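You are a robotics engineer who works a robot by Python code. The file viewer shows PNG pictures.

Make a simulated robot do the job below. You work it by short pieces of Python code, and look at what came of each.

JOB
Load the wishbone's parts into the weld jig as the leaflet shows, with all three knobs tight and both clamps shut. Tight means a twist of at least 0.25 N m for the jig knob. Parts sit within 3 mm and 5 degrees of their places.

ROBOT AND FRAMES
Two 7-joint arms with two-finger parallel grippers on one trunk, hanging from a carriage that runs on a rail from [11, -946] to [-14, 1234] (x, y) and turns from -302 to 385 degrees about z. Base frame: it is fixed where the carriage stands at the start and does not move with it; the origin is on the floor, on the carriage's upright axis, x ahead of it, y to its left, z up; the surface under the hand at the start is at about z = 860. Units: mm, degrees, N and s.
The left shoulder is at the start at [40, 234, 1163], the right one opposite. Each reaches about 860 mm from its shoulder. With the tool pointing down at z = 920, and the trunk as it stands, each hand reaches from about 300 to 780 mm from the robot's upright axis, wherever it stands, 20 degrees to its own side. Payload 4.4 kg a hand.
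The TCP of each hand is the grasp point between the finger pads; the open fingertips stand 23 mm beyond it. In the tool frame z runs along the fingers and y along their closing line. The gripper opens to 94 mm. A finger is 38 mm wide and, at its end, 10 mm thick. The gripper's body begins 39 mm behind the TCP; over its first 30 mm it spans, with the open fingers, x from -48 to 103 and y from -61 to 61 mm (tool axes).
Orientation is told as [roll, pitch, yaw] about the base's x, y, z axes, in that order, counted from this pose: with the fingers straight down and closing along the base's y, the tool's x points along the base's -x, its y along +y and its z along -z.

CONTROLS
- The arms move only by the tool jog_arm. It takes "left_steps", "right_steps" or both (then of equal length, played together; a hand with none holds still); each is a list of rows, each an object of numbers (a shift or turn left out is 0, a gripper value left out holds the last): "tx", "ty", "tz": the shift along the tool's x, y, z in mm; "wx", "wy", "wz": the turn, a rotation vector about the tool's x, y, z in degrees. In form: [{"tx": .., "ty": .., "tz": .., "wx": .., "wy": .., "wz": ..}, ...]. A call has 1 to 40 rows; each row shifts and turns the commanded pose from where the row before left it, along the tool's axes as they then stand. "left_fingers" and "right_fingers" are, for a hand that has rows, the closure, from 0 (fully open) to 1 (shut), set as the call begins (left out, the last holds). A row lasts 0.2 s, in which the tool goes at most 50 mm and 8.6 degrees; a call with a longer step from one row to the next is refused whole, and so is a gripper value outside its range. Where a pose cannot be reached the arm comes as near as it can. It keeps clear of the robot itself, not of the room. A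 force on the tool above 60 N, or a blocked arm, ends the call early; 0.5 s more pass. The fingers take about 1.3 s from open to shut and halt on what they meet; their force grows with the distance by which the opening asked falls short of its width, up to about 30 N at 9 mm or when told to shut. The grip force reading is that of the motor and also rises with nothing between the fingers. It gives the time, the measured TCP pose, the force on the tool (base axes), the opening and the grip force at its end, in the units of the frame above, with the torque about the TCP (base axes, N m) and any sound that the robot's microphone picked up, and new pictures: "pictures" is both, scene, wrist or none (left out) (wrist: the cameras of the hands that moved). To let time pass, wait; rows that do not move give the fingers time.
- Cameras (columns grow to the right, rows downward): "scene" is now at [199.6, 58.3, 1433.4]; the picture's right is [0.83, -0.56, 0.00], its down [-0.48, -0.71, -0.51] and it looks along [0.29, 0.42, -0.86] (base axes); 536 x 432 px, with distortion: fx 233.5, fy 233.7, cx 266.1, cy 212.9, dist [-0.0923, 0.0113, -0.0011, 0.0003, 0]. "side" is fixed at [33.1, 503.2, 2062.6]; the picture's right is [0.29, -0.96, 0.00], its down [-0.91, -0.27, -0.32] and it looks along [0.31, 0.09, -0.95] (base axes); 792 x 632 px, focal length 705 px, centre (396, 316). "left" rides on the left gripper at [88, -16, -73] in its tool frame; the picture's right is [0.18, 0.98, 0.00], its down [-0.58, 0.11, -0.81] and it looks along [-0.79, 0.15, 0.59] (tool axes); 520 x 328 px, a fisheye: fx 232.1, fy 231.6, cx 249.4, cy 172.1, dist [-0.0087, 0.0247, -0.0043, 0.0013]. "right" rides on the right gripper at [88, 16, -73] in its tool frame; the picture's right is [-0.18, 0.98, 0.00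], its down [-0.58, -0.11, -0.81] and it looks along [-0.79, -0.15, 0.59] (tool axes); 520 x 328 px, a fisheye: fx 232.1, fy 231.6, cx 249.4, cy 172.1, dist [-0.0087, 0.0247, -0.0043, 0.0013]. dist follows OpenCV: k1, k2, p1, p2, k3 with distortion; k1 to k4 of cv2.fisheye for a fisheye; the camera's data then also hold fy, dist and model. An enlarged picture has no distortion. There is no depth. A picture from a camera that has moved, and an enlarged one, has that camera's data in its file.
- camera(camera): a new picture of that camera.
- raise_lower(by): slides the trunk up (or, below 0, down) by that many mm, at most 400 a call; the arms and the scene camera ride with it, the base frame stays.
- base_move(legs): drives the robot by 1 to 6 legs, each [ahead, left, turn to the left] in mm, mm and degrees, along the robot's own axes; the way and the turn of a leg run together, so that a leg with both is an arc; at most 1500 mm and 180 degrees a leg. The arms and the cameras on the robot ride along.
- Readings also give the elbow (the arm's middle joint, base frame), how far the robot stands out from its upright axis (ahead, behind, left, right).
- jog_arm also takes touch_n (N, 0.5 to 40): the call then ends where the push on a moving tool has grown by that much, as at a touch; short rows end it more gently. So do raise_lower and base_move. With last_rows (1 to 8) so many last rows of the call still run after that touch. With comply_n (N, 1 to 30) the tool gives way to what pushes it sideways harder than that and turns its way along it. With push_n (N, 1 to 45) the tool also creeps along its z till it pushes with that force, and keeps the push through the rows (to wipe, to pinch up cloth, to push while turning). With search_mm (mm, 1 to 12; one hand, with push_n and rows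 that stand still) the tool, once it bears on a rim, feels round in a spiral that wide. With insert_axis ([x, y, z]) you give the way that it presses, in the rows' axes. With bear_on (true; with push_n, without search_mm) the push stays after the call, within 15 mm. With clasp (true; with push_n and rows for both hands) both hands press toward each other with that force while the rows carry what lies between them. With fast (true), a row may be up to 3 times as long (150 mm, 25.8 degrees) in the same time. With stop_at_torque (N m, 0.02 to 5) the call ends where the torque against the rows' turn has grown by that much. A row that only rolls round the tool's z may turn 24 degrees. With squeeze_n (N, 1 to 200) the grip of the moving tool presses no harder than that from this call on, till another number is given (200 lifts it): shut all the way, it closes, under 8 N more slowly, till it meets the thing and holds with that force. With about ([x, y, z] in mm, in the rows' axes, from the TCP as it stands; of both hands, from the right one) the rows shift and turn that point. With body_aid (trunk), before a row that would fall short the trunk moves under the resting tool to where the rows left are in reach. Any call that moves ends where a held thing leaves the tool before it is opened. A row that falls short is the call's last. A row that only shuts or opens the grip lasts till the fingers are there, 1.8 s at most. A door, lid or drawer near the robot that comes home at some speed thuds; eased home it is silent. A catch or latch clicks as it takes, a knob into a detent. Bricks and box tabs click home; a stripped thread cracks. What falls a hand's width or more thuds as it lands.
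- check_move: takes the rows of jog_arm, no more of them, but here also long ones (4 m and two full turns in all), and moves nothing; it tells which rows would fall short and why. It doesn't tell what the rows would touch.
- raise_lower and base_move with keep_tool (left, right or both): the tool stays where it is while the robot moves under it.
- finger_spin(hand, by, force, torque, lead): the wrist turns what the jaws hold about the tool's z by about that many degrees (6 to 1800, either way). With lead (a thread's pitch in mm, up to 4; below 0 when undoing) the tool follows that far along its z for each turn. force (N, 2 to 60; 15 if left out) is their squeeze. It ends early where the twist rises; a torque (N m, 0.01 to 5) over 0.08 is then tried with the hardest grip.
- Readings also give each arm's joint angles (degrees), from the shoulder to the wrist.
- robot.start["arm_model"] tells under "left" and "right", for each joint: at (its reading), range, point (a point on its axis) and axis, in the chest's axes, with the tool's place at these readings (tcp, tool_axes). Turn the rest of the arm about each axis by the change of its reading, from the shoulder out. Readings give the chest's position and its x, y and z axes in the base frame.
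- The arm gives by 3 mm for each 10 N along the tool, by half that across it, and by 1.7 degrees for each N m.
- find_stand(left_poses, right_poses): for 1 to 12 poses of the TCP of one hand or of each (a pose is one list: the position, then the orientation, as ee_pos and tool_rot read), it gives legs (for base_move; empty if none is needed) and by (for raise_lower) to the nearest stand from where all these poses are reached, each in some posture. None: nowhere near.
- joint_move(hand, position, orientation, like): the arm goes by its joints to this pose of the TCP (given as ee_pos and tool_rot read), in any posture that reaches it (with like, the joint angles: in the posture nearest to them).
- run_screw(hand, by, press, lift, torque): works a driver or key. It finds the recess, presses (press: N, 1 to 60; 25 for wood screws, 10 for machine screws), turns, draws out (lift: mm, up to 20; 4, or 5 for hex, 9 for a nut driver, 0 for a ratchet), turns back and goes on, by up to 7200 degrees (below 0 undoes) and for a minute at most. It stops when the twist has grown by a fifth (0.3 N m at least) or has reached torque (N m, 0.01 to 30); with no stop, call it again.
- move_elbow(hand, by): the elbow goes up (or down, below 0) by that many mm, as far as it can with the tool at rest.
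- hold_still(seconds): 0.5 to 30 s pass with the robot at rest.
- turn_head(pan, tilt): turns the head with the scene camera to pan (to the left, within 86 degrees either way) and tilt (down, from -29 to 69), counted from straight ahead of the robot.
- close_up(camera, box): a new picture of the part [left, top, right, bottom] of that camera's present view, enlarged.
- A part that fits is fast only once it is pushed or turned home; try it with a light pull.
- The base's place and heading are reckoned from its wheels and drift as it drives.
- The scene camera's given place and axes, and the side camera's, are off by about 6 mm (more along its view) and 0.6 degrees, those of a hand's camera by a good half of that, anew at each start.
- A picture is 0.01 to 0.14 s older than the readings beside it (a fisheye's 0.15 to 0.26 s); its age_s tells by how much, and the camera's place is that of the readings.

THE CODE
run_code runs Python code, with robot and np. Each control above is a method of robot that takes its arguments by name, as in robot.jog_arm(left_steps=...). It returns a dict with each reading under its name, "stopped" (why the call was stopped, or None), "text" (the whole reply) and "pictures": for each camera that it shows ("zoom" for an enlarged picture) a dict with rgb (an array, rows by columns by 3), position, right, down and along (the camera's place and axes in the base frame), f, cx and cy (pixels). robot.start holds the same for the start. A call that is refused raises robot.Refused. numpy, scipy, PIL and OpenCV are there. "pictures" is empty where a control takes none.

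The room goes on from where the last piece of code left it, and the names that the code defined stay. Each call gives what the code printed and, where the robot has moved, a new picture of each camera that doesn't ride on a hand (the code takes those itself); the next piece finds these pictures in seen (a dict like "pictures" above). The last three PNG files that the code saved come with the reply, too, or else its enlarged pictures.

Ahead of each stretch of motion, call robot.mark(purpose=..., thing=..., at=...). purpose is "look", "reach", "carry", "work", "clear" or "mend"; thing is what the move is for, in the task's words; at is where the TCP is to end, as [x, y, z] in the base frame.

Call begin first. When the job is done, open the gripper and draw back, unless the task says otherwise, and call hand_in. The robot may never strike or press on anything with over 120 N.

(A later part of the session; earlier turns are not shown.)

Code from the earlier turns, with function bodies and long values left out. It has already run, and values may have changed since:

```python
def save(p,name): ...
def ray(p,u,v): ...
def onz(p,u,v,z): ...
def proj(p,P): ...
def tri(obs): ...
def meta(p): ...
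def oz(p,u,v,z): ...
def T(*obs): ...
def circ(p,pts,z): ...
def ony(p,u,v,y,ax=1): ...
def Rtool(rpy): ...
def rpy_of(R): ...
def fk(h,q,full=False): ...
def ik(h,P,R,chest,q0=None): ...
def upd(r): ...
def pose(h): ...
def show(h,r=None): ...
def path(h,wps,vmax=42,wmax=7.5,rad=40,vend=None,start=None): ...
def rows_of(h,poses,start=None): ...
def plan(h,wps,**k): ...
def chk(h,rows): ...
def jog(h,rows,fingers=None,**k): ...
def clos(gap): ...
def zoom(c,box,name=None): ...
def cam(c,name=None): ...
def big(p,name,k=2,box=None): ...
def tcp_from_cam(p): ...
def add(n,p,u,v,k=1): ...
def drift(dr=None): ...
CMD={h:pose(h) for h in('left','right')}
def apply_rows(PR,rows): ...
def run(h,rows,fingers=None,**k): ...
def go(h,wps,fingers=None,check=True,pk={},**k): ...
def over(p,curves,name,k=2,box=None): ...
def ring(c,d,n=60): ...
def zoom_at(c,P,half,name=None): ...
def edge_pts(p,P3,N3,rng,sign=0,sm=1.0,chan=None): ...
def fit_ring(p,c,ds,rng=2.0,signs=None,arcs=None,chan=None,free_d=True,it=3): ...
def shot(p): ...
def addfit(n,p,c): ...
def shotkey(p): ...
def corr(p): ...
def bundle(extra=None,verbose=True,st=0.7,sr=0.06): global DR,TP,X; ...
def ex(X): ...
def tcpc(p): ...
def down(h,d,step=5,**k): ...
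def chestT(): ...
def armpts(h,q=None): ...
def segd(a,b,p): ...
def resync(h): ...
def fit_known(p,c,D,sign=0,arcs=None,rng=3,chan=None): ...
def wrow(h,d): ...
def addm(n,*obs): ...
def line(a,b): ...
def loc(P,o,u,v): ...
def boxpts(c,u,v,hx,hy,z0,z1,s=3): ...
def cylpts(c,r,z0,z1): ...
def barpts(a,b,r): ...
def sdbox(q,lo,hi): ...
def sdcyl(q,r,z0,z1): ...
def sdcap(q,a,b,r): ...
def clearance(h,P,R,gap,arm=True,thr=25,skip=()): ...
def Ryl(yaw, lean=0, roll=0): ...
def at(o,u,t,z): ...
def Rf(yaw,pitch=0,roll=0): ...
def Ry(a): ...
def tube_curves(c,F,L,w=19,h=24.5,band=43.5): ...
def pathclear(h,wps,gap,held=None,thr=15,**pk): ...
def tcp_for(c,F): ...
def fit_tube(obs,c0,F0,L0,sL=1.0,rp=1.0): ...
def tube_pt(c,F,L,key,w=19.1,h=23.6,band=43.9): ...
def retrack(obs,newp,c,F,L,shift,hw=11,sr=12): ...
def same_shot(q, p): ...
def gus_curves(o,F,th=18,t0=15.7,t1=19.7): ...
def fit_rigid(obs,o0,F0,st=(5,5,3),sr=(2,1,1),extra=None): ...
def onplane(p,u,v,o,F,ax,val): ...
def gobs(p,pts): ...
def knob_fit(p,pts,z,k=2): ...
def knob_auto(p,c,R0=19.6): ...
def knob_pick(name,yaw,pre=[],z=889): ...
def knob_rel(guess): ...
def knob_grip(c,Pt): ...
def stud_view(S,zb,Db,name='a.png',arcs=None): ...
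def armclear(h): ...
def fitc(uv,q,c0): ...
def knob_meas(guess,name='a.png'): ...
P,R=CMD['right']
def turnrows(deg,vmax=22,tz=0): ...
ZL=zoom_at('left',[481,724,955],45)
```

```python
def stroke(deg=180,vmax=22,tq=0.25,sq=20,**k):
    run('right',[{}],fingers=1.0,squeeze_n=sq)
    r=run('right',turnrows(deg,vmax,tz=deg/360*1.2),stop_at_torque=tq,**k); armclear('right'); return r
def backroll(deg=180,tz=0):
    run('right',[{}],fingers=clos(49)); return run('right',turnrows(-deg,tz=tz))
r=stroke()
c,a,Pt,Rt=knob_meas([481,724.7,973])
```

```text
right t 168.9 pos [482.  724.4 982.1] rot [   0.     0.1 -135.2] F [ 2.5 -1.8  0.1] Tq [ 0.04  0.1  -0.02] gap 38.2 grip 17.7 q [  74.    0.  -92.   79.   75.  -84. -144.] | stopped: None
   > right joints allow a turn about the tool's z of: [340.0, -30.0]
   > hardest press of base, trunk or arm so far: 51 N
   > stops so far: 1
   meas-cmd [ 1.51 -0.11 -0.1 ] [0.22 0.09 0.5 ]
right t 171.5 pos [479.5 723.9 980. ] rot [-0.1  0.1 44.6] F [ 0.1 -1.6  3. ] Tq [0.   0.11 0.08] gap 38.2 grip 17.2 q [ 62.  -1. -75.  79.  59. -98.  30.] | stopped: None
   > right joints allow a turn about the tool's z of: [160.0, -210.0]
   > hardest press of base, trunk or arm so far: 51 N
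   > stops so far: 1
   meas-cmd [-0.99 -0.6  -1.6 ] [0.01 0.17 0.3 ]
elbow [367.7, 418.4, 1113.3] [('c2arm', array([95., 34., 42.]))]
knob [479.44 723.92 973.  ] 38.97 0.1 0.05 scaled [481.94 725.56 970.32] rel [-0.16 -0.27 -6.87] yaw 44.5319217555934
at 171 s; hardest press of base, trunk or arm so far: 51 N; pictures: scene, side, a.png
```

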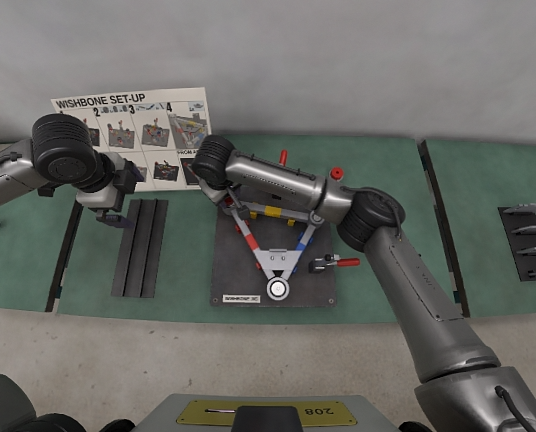

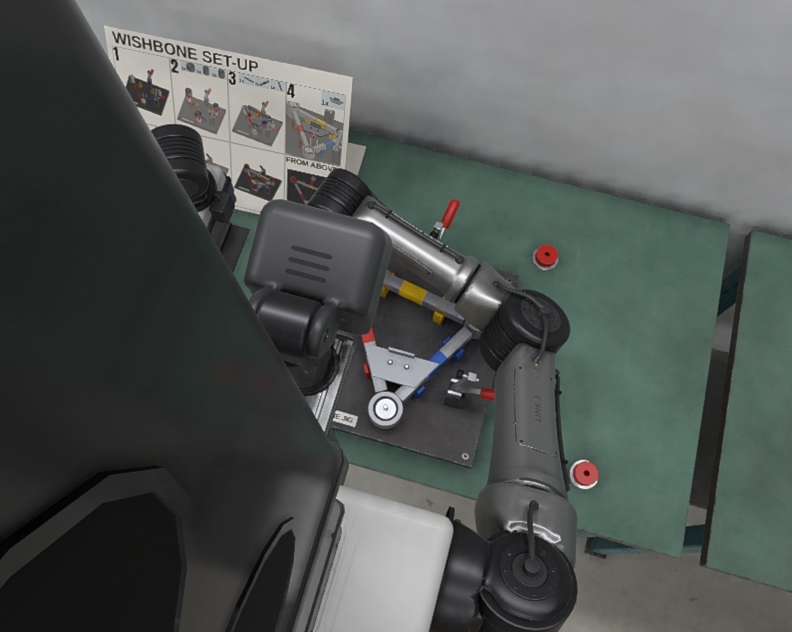

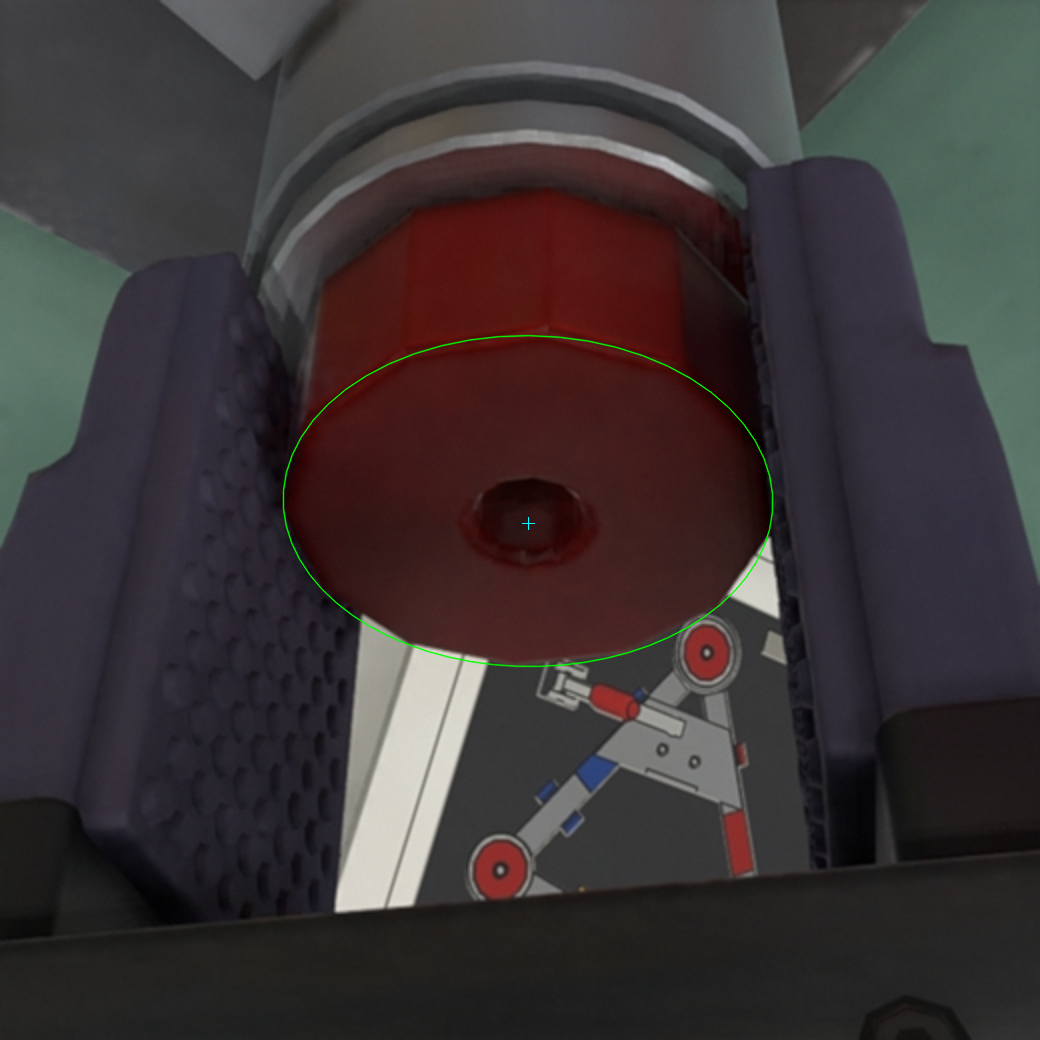

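```python
backroll(180)
c,a,Pt,Rt=knob_meas([482,725,972.8],'b.png')
r=stroke(180,vmax=10,tq=0.3)
c,a,Pt,Rt=knob_meas([481,724.7,972.5])
```

```text
right t 172.2 pos [480.5 724.4 978.2] rot [-0.2  0.1 44.5] F [-1.1  0.6 -1. ] Tq [ 0.01 -0.02 -0.03] gap 49.3 grip 0.0 q [ 62.  -1. -75.  79.  59. -98.  30.] | stopped: None
   > right joints allow a turn about the tool's z of: [160.0, -210.0]
   > hardest press of base, trunk or arm so far: 51 N
   > stops so far: 1
   meas-cmd [ 0.01 -0.1  -3.4 ] [-0.06  0.1   0.2 ]
right t 174.9 pos [480.5 724.3 978.7] rot [   0.1    0.2 -135.5] F [-0.1 -0.4 -0.5] Tq [ 0.02 -0.02 -0.02] gap 49.3 grip 0.1 q [  75.    0.  -93.   79.   75.  -84. -144.] | stopped: None
   > right joints allow a turn about the tool's z of: [340.0, -30.0]
   > hardest press of base, trunk or arm so far: 51 N
   > stops so far: 1
   meas-cmd [ 0.01 -0.2  -2.9 ] [ 0.22 -0.05  0.2 ]
knob [481.4  724.09 972.8 ] 40.22 29.8 0.09 scaled [481.26 724.   972.64] rel [ 0.68  0.61 -6.57] yaw -135.51338106095648
right t 175.9 pos [480.5 724.3 978.7] rot [   0.1    0.2 -135.6] F [ 0.3  0.4 -0.5] Tq [ 0.    0.04 -0.01] gap 38.2 grip 18.0 q [  75.    0.  -93.   79.   75.  -84. -144.] | stopped: None
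   > right joints allow a turn about the tool's z of: [340.0, -30.0]
   > hardest press of base, trunk or arm so far: 51 N
   > stops so far: 1
   meas-cmd [ 0.01 -0.2  -2.9 ] [ 0.22 -0.05  0.1 ]
right t 180.1 pos [480.5 724.3 978. ] rot [ 0.   0.  44.3] F [ 3.3 -0.8 -0.2] Tq [ 0.07 -0.03  0.03] gap 38.2 grip 17.5 q [ 62.  -1. -76.  79.  59. -98.  30.] | stopped: None
   > right joints allow a turn about the tool's z of: [160.0, -210.0]
   > hardest press of base, trunk or arm so far: 51 N
   > stops so far: 1
   meas-cmd [ 0.  -0.2 -3. ] [0.15 0.17 0.  ]
elbow [369.5, 419.9, 1116.6] [('c2arm', array([95., 35., 44.]))]
knob [480.8  724.65 972.5 ] 38.94 0.4 0.06 scaled [483.37 726.34 969.78] rel [-0.02 -0.15 -6.31] yaw 44.41122947741858
at 180 s; hardest press of base, trunk or arm so far: 51 N; pictures: scene, side, b.png, a.png
```

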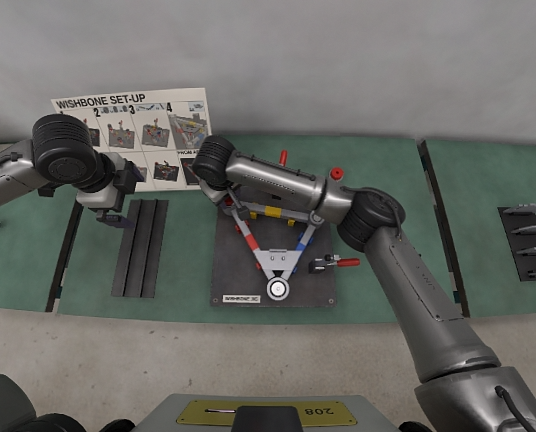

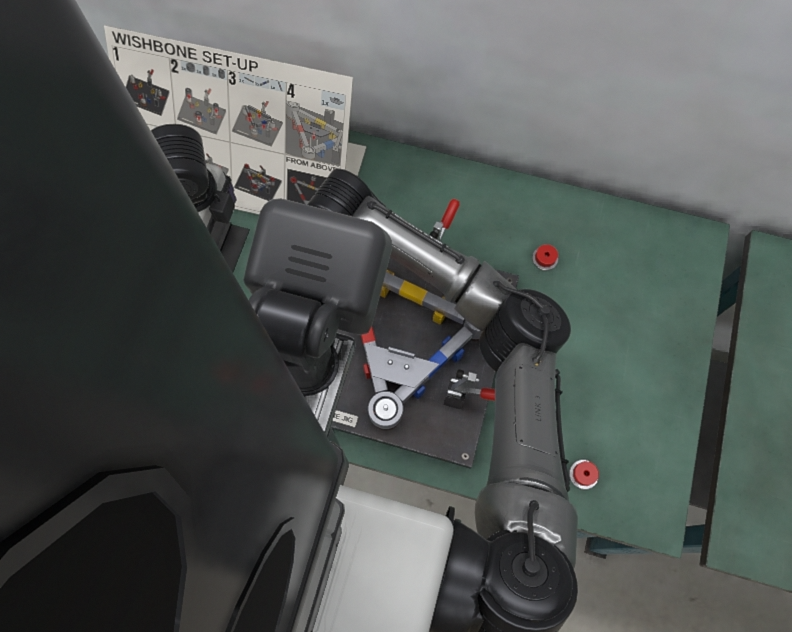

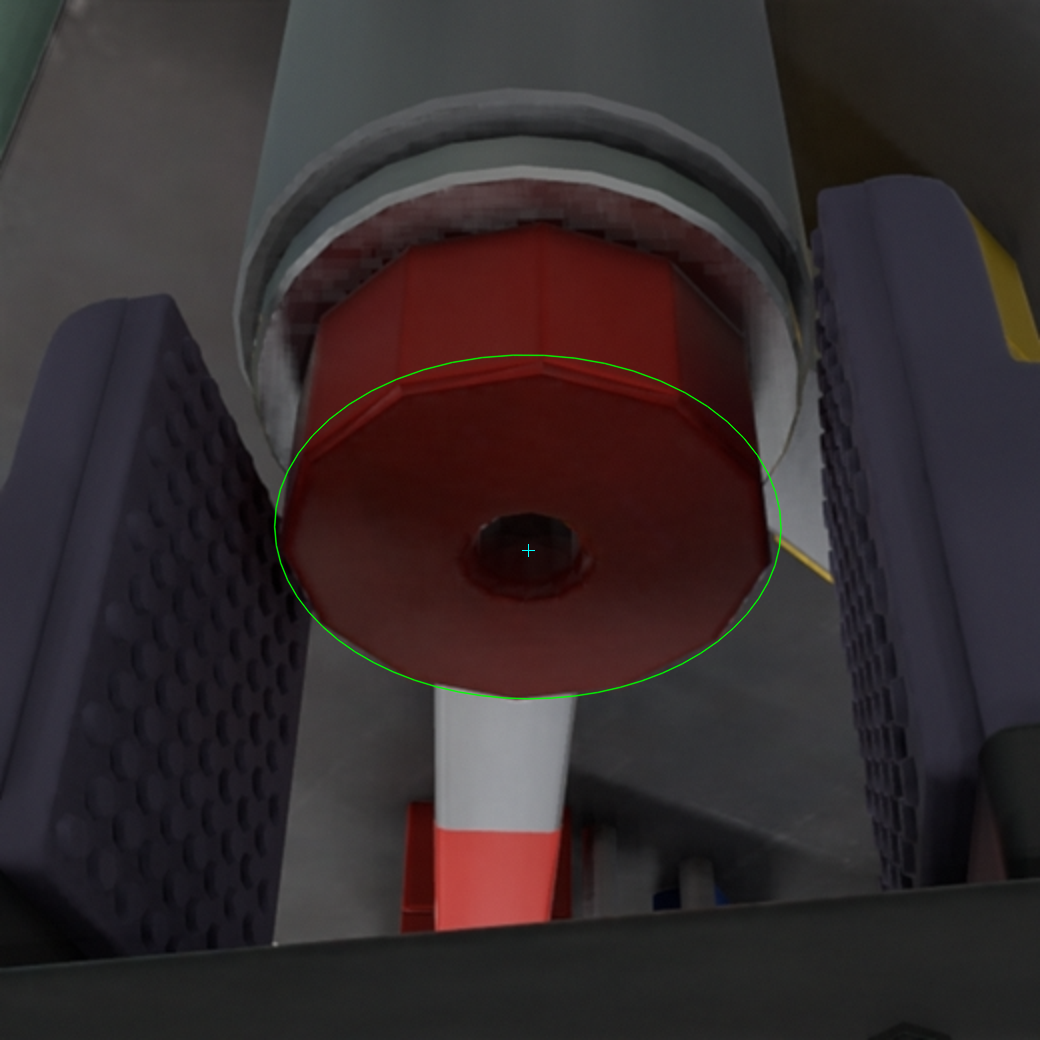

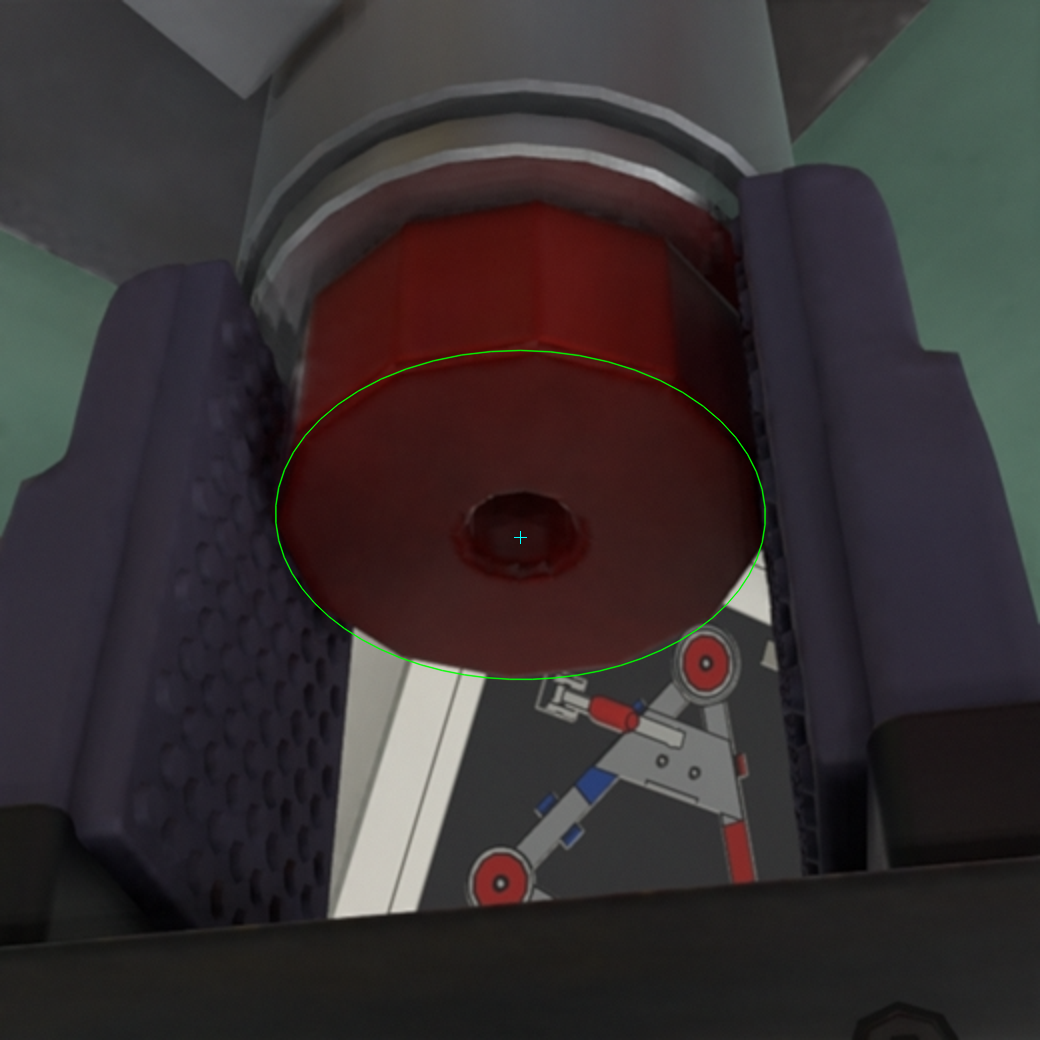

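```python
backroll(180,tz=-0.5)
c,a,Pt,Rt=knob_meas([481.3,724.2,972.3],'b.png')
r=stroke(180,vmax=12,tq=0.3)
c,a,Pt,Rt=knob_meas([481,724.7,972])
```

```text
right t 180.8 pos [480.  723.8 979.4] rot [ 0.   0.  44.3] F [ 0.1  0.1 -0.7] Tq [ 0.03  0.02 -0.02] gap 49.8 grip 0.1 q [ 62.  -1. -76.  79.  59. -98.  30.] | stopped: None
   > right joints allow a turn about the tool's z of: [160.0, -210.0]
   > hardest press of base, trunk or arm so far: 51 N
   > stops so far: 1
   meas-cmd [-0.5 -0.7 -1.6] [0.15 0.17 0.  ]
right t 183.4 pos [481.6 724.7 980.5] rot [   0.1    0.2 -135.5] F [0.6 0.6 0.2] Tq [ 0.01 -0.01  0.02] gap 49.8 grip 0.0 q [  75.    0.  -93.   79.   76.  -84. -144.] | stopped: None
   > right joints allow a turn about the tool's z of: [340.0, -30.0]
   > hardest press of base, trunk or arm so far: 51 N
   > stops so far: 1
   meas-cmd [ 1.11  0.2  -1.  ] [ 0.22 -0.05  0.2 ]
knob [481.65 723.48 972.3 ] 40.68 0.6 0.15 scaled [482.34 723.94 973.04] rel [-0.06 -0.17 -7.71] yaw -135.4948366086545
right t 184.6 pos [481.4 724.8 980.5] rot [   0.     0.2 -135.6] F [0.6 0.9 0. ] Tq [-0.07 -0.06 -0.02] gap 38.3 grip 17.9 q [  75.    0.  -93.   79.   76.  -84. -144.] | stopped: None
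   > right joints allow a turn about the tool's z of: [340.0, -30.0]
   > hardest press of base, trunk or arm so far: 51 N
   > stops so far: 1
   meas-cmd [ 0.91  0.3  -1.  ] [0.29 0.02 0.1 ]
right t 188.2 pos [481.  723.9 979.3] rot [ 0.1  0.1 44.3] F [ 3.5 -1.3  0.1] Tq [ 0.06 -0.04  0.09] gap 38.3 grip 17.6 q [ 62.  -1. -76.  79.  60. -98.  31.] | stopped: None
   > right joints allow a turn about the tool's z of: [160.0, -210.0]
   > hardest press of base, trunk or arm so far: 51 N
   > stops so far: 1
   meas-cmd [ 0.5 -0.6 -1.6] [ 0.15  0.31 -0.  ]
elbow [368.7, 419.6, 1116.5] [('c2arm', array([96., 36., 45.]))]
knob [480.32 723.19 972.  ] 40.22 0.4 0.12 scaled [480.46 723.29 971.84] rel [-0.52 -0.01 -7.86] yaw 44.33132068948967
at 188 s; hardest press of base, trunk or arm so far: 51 N; pictures: scene, side, b.png, a.png
```

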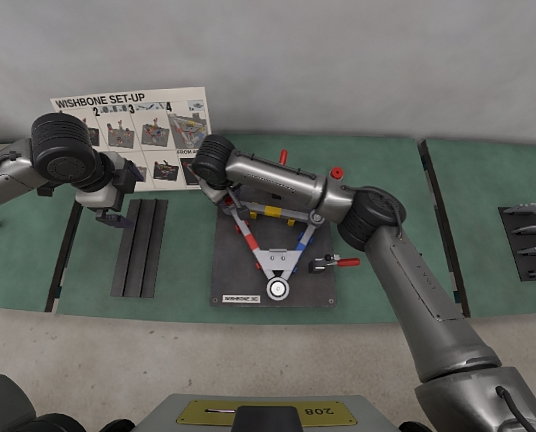

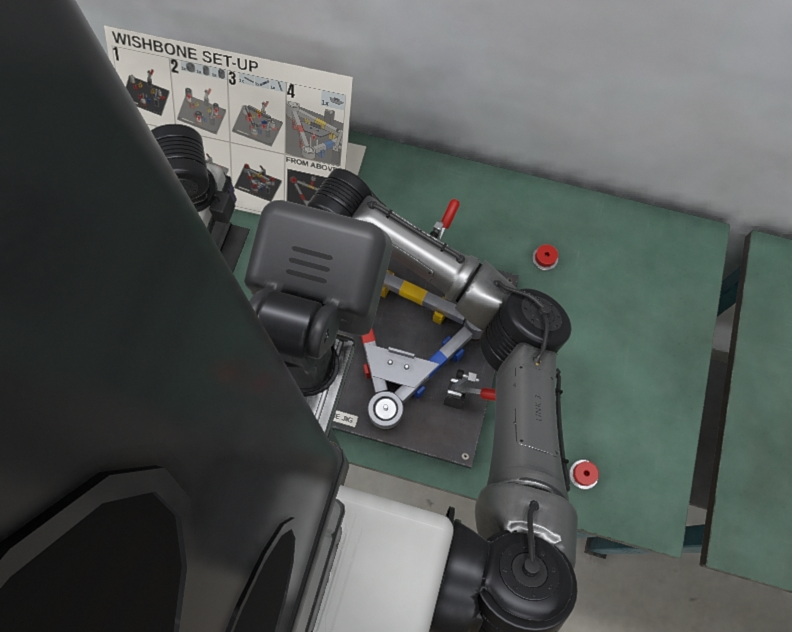

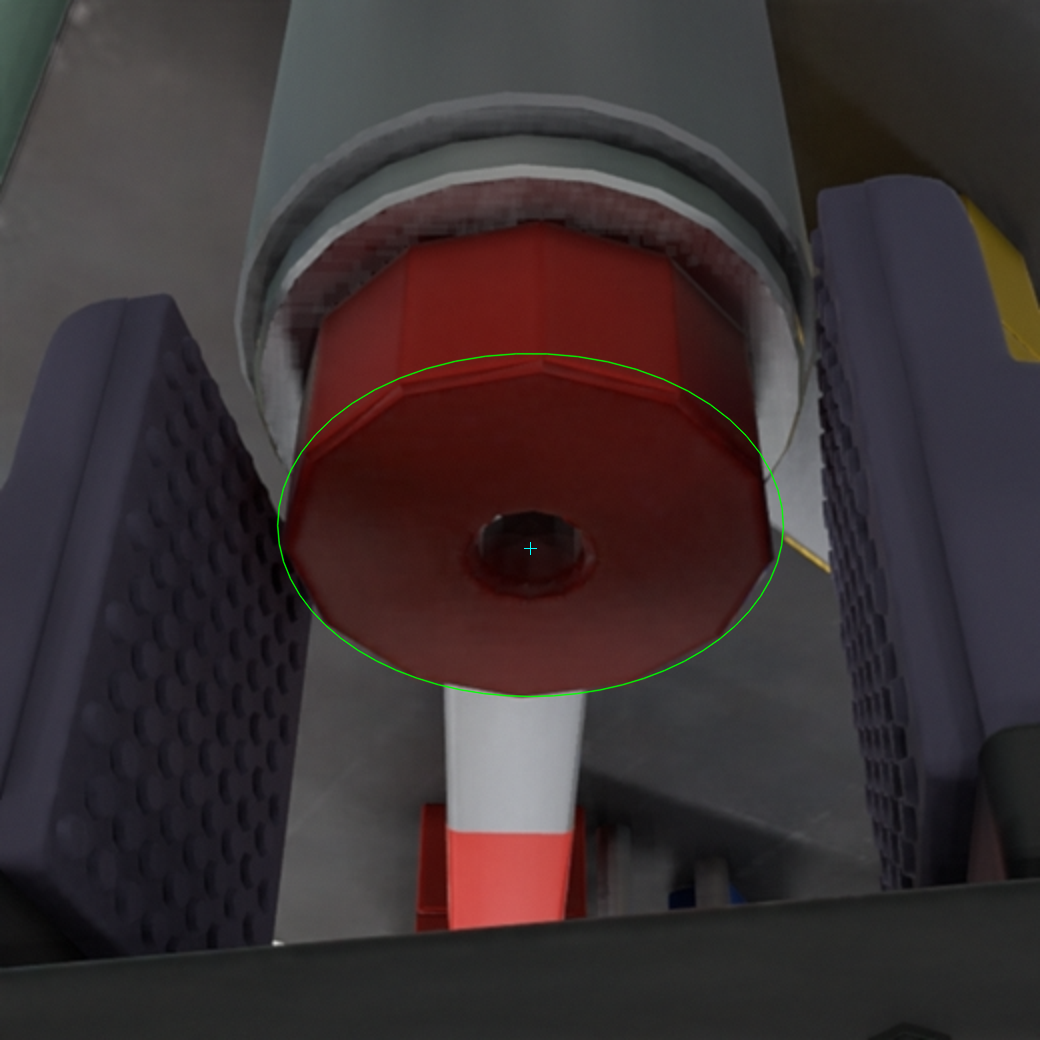

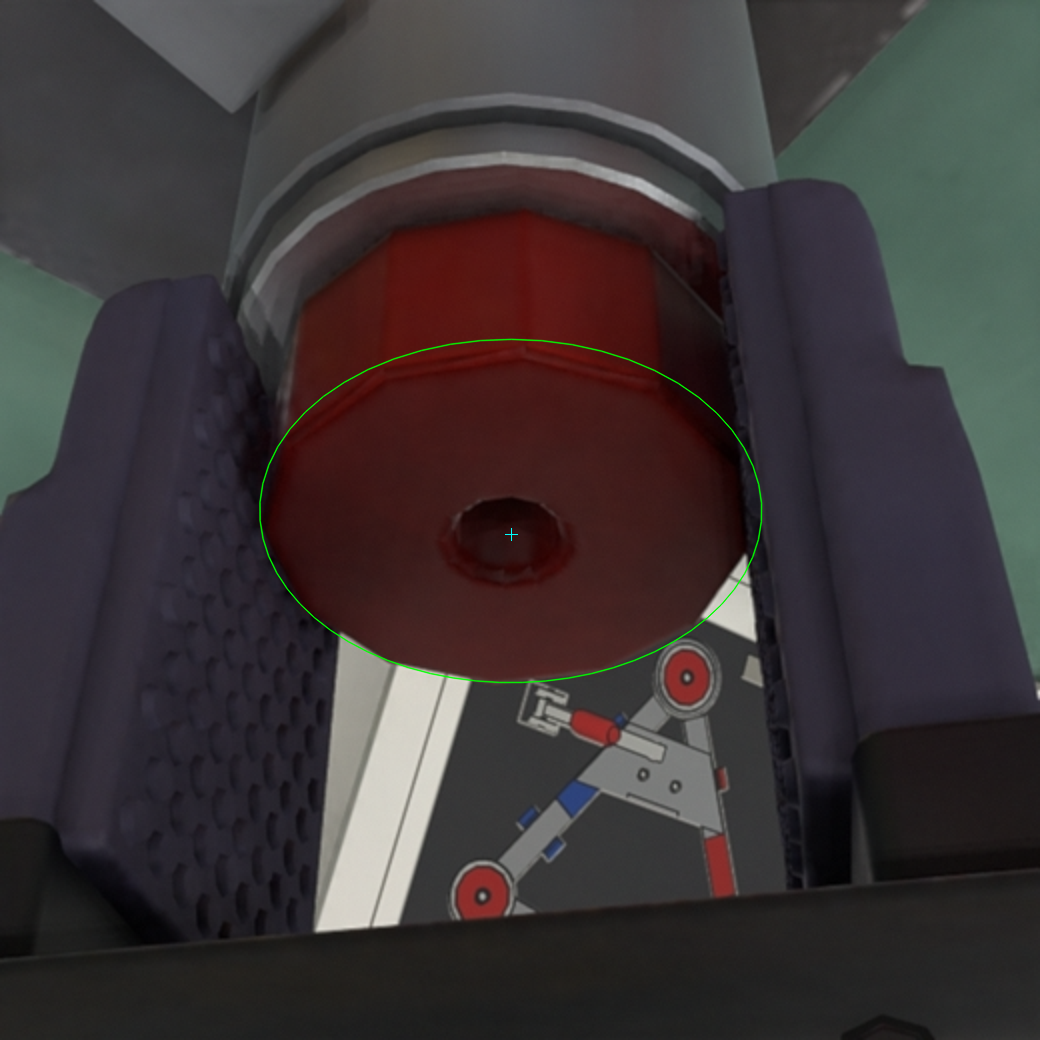

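```python
backroll(180,tz=0)
c,a,Pt,Rt=knob_meas([481.3,724.2,971.8],'b.png')
r=stroke(180,vmax=12,tq=0.3)
c,a,Pt,Rt=knob_meas([481,724.2,971.6])
```

```text
right t 188.9 pos [479.6 725.  980. ] rot [ 0.1  0.2 44.7] F [ 0.6 -0.2 -0.1] Tq [-0.02 -0.03  0.01] gap 49.3 grip 0.0 q [ 62.  -1. -76.  79.  60. -98.  30.] | stopped: None
   > right joints allow a turn about the tool's z of: [160.0, -210.0]
   > hardest press of base, trunk or arm so far: 51 N
   > stops so far: 1
   meas-cmd [-0.9  0.5 -0.9] [0.08 0.38 0.4 ]
right t 191.5 pos [478.3 722.5 980.6] rot [   0.2    0.  -135.4] F [ 0.   0.1 -0.2] Tq [ 0.   -0.03  0.  ] gap 49.3 grip 0.0 q [  75.    0.  -94.   79.   76.  -84. -144.] | stopped: None
   > right joints allow a turn about the tool's z of: [340.0, -30.0]
   > hardest press of base, trunk or arm so far: 51 N
   > stops so far: 1
   meas-cmd [-2.2 -2.  -0.3] [0.01 0.03 0.3 ]
knob [481.12 723.7  971.8 ] 40.87 1.9 0.11 scaled [482.14 724.38 972.93] rel [ 0.4   0.06 -9.34] yaw -135.46625026364987
right t 192.4 pos [478.4 722.4 980.5] rot [   0.2    0.  -135.3] F [ 0.4 -0.4 -0.2] Tq [-0.05  0.   -0.05] gap 38.5 grip 17.7 q [  75.    0.  -94.   79.   76.  -84. -144.] | stopped: None
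   > right joints allow a turn about the tool's z of: [340.0, -30.0]
   > hardest press of base, trunk or arm so far: 51 N
   > stops so far: 1
   meas-cmd [-2.1 -2.1 -0.4] [0.01 0.03 0.4 ]
right t 194.1 pos [478.3 722.9 980.6] rot [  0.   -0.1 171.7] F [-2.3 -1.9  0.4] Tq [0.1  0.01 0.06] gap 38.5 grip 15.3 q [ 72.   0. -89.  79.  72. -87. -92.] | stopped: stopped in row 7 (right hand): the torque grew by the amount asked; the commanded pose is now the measured one
   > right joints allow a turn about the tool's z of: [290.0, -80.0]
   > hardest press of base, trunk or arm so far: 51 N
   > stops so far: 1
   > stopped in row 7 (right hand): the torque grew by the amount asked; the commanded pose is now the measured one
elbow [393.9, 410.5, 1170.1] []
knob [481.1  724.83 971.6 ] 40.45 9.2 0.18 scaled [481.4  724.72 971.9 ] rel [ 0.8  -0.08 -8.78] yaw 171.7627040431243
at 194 s; hardest press of base, trunk or arm so far: 51 N; pictures: scene, side, b.png, a.png
```

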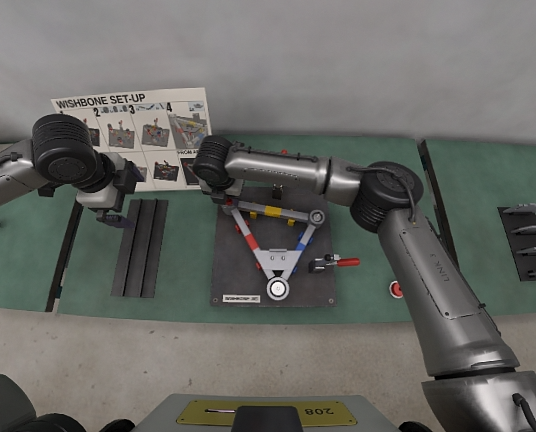

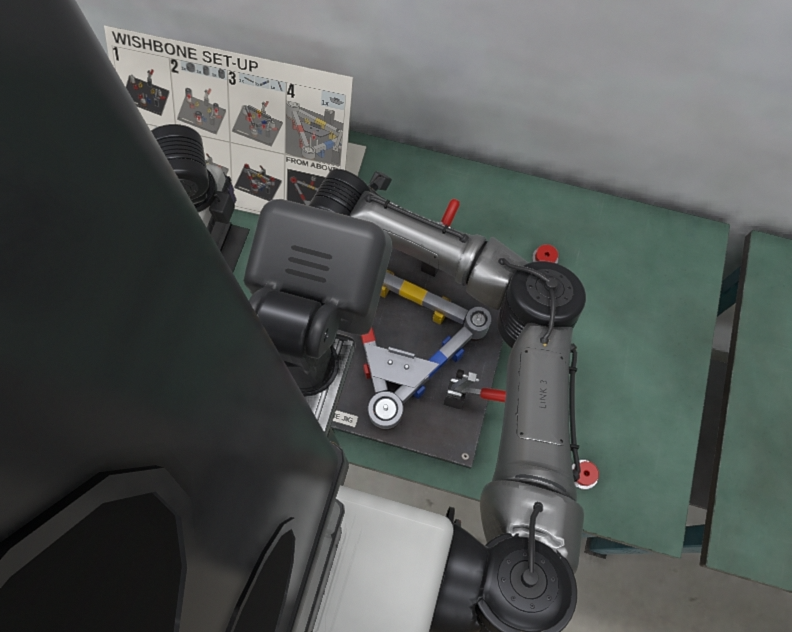

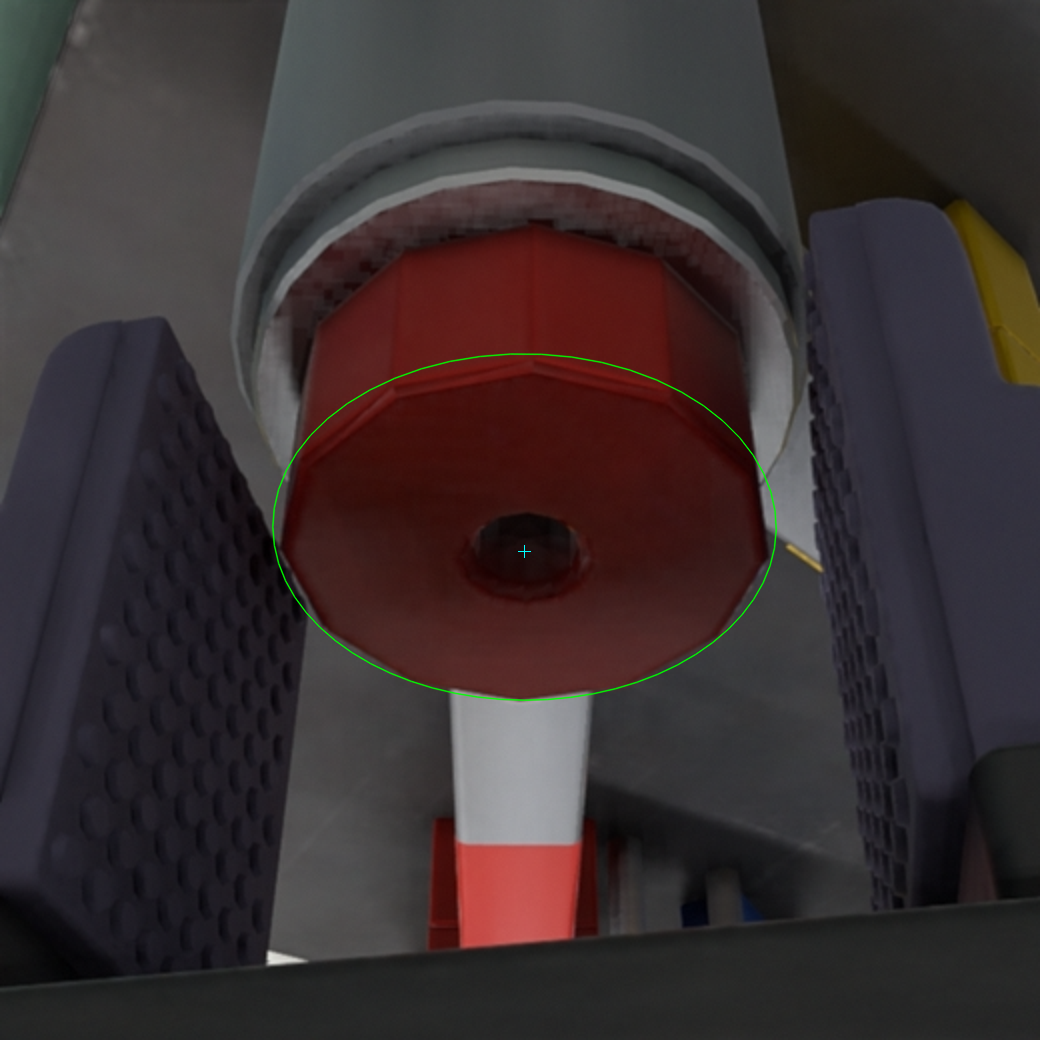

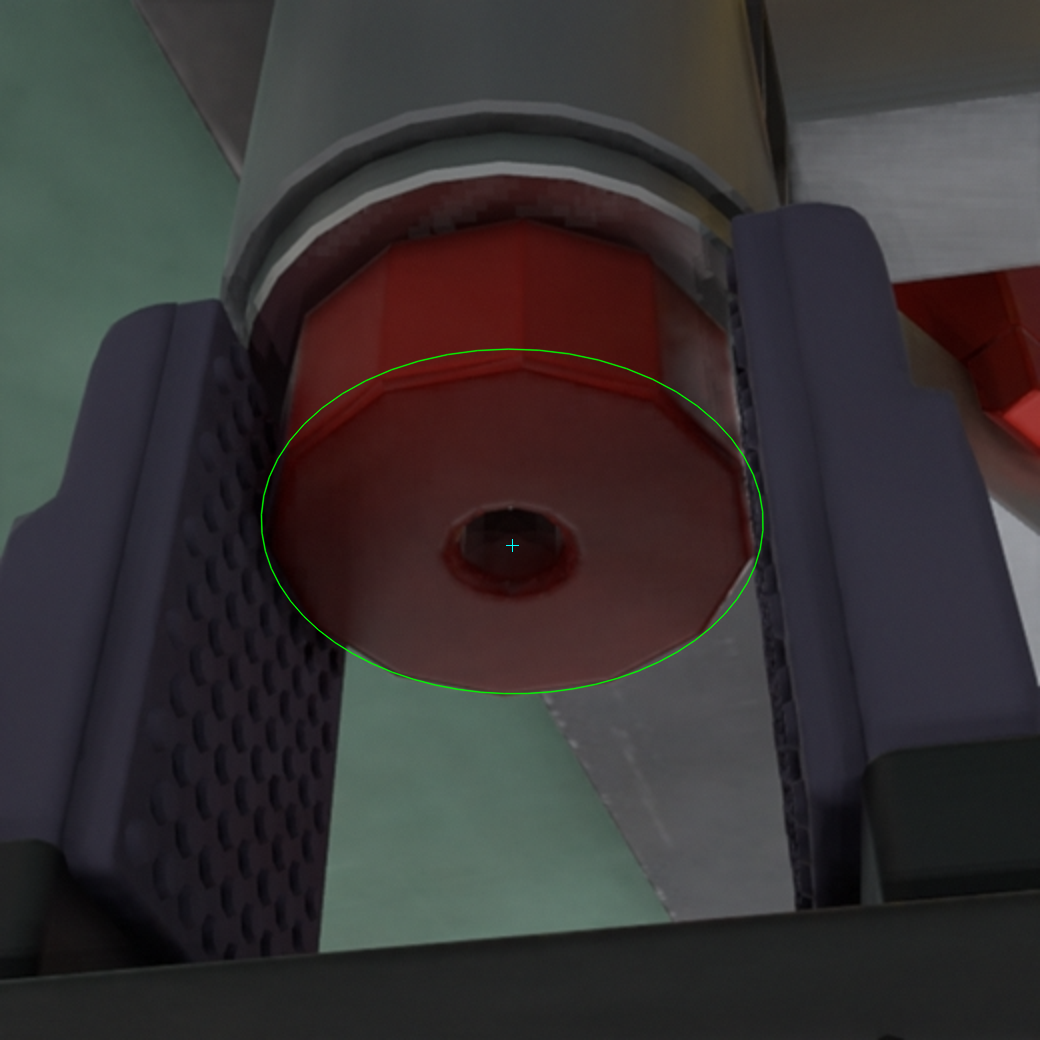

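```python
r=run('right',[{}]+[dict(wz=2.0)]*12,fingers=1.0,squeeze_n=200,stop_at_torque=0.45)
print(r['text'])
c,a,Pt,Rt=knob_meas([481,724.5,971.6])
```

```text
right t 195.3 pos [478.5 722.9 980.6] rot [  0.   -0.1 169.5] F [ 0.8 -0.5  0. ] Tq [-0.07  0.02 -0.42] gap 38.4 grip 29.2 q [ 72.   0. -89.  79.  72. -87. -90.] | stopped: stopped in row 4 (right hand): the torque grew by the amount asked; the commanded pose is now the measured one
   > right joints allow a turn about the tool's z of: [280.0, -80.0]
   > hardest press of base, trunk or arm so far: 51 N
   > stops so far: 1
   > stopped in row 4 (right hand): the torque grew by the amount asked; the commanded pose is now the measured one
t: 195.3
left_ee_pos: [404.0, 903.8, 1123.0]
left_tool_rot: [-0.3, 0.1, -88.5]
left_contact_force: [0.1, 0.9, 1.3]
left_torque: [-0.01, -0.01, 0.0]
left_finger_gap: 94.0
left_grasp_force: 0.1
left_joint angles: [91.5, 64.0, -91.6, 125.5, 90.6, -89.6, -27.9]
left_elbow: [219.9, 1170.1, 1286.9]
right_ee_pos: [478.5, 722.9, 980.6]
right_tool_rot: [0.0, -0.1, 169.5]
right_contact_force: [0.8, -0.5, 0.0]
right_torque: [-0.07, 0.02, -0.42]
right_finger_gap: 38.4
right_grasp_force: 29.2
right_joint angles: [71.7, 0.5, -89.0, 78.8, 72.0, -87.3, -90.1]
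right_elbow: [391.2, 408.7, 1167.9]
right joints allow a turn about the tool's z of: [280.0, -80.0]
trunk travel left (down, up): [-421.0, 349.0]
robot x, y, heading: [-15.6, 610.6, 1.0]
stands out: [601.0, 94.0, 626.0, 293.0]
chest position: [-7.4, 610.2, 1284.5]
chest axes: [[0.9999, 0.0132, 0.0], [-0.0132, 0.9999, 0.0], [0.0, 0.0, 1.0]]
head pan, tilt: [0.0, 68.8]
hardest press of base, trunk or arm so far: 51 N
stops so far: 1
stopped in row 4 (right hand): the torque grew by the amount asked; the commanded pose is now the measured one
knob [481.93 724.62 971.6 ] 39.99 5.9 0.15 scaled [481.3  724.87 970.99] rel [ 1.35 -0.37 -8.02] yaw 169.43714602841519
at 195 s; hardest press of base, trunk or arm so far: 51 N; pictures: scene, side, a.png
```

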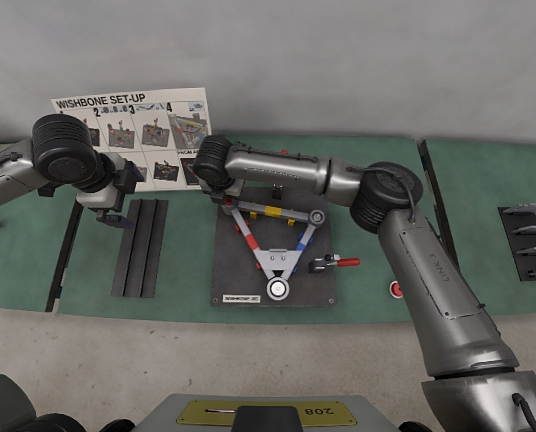

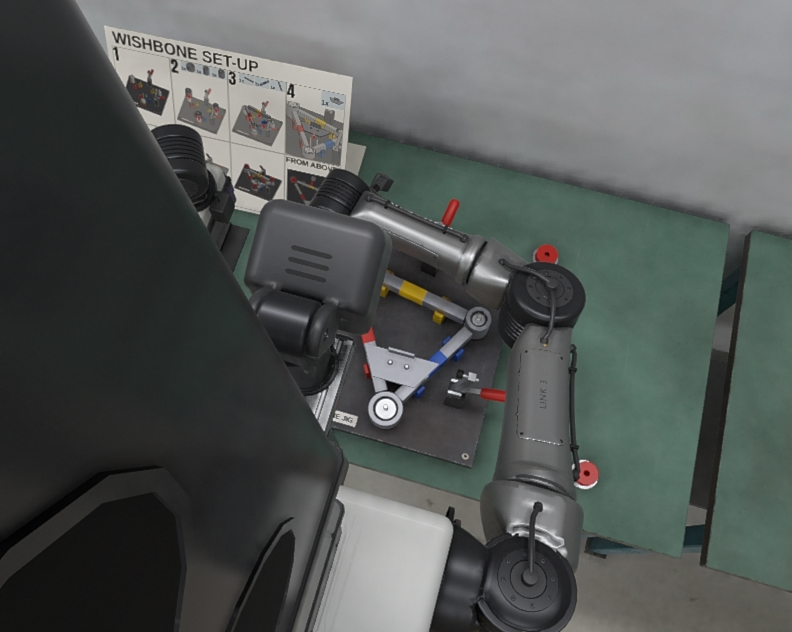

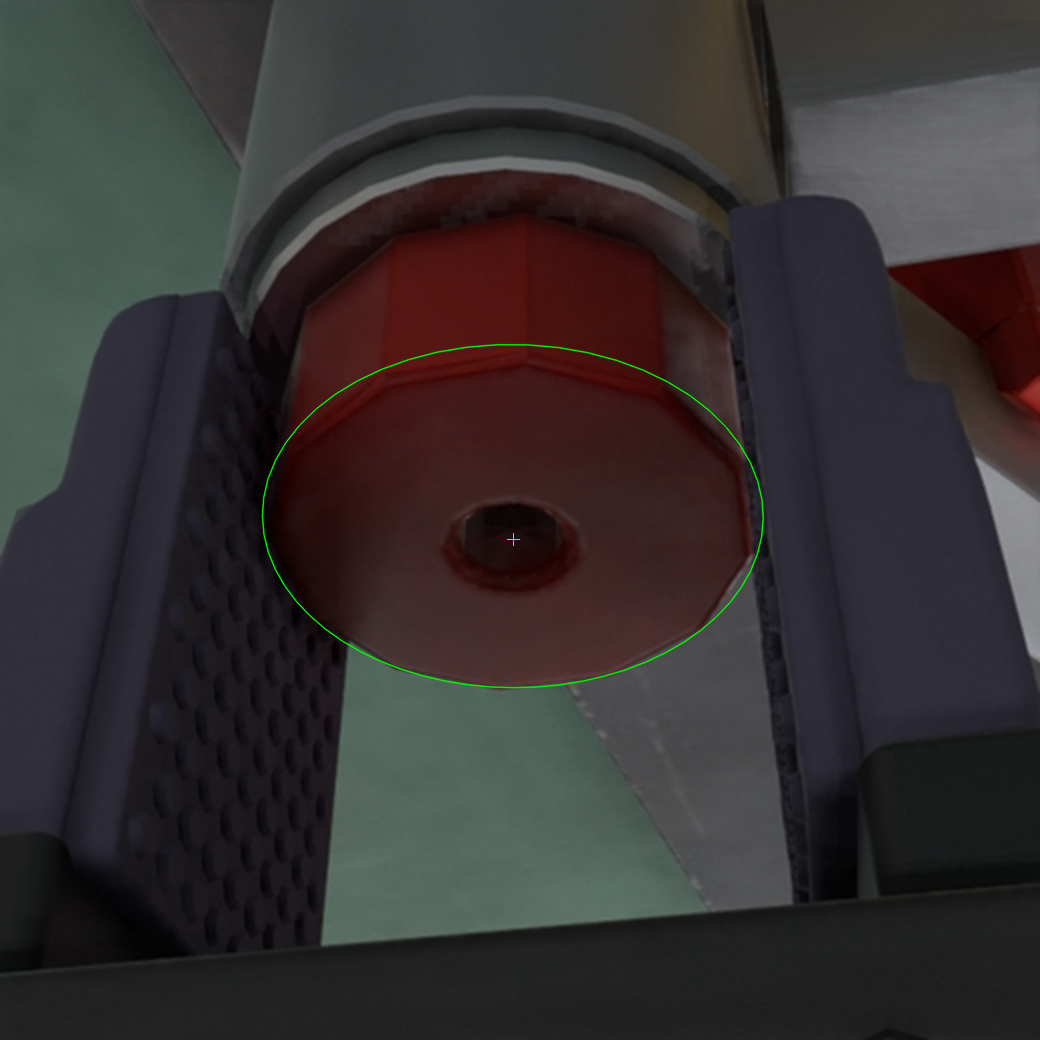

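```python
r=run('right',[dict(wz=1.25)]*2+[{}]*2)
c,a,Pt,Rt=knob_meas([481,724.5,971.6])
```

```text
right t 196.2 pos [478.5 722.9 980.6] rot [ -0.1  -0.2 169. ] F [1.1 1.1 0.2] Tq [-0.18  0.11  0.57] gap 38.4 grip 29.6 q [ 72.   0. -89.  79.  72. -87. -90.] | stopped: None
   > right joints allow a turn about the tool's z of: [280.0, -80.0]
   > hardest press of base, trunk or arm so far: 51 N
   > stops so far: 1
   meas-cmd [0. 0. 0.] [0.12 0.08 2.  ]
knob [482.59 723.89 971.6 ] 39.91 5.9 0.14 scaled [481.81 724.2  970.83] rel [ 1.46 -0.59 -7.84] yaw 169.02924001846753
at 196 s; hardest press of base, trunk or arm so far: 51 N; pictures: scene, side, a.png
```

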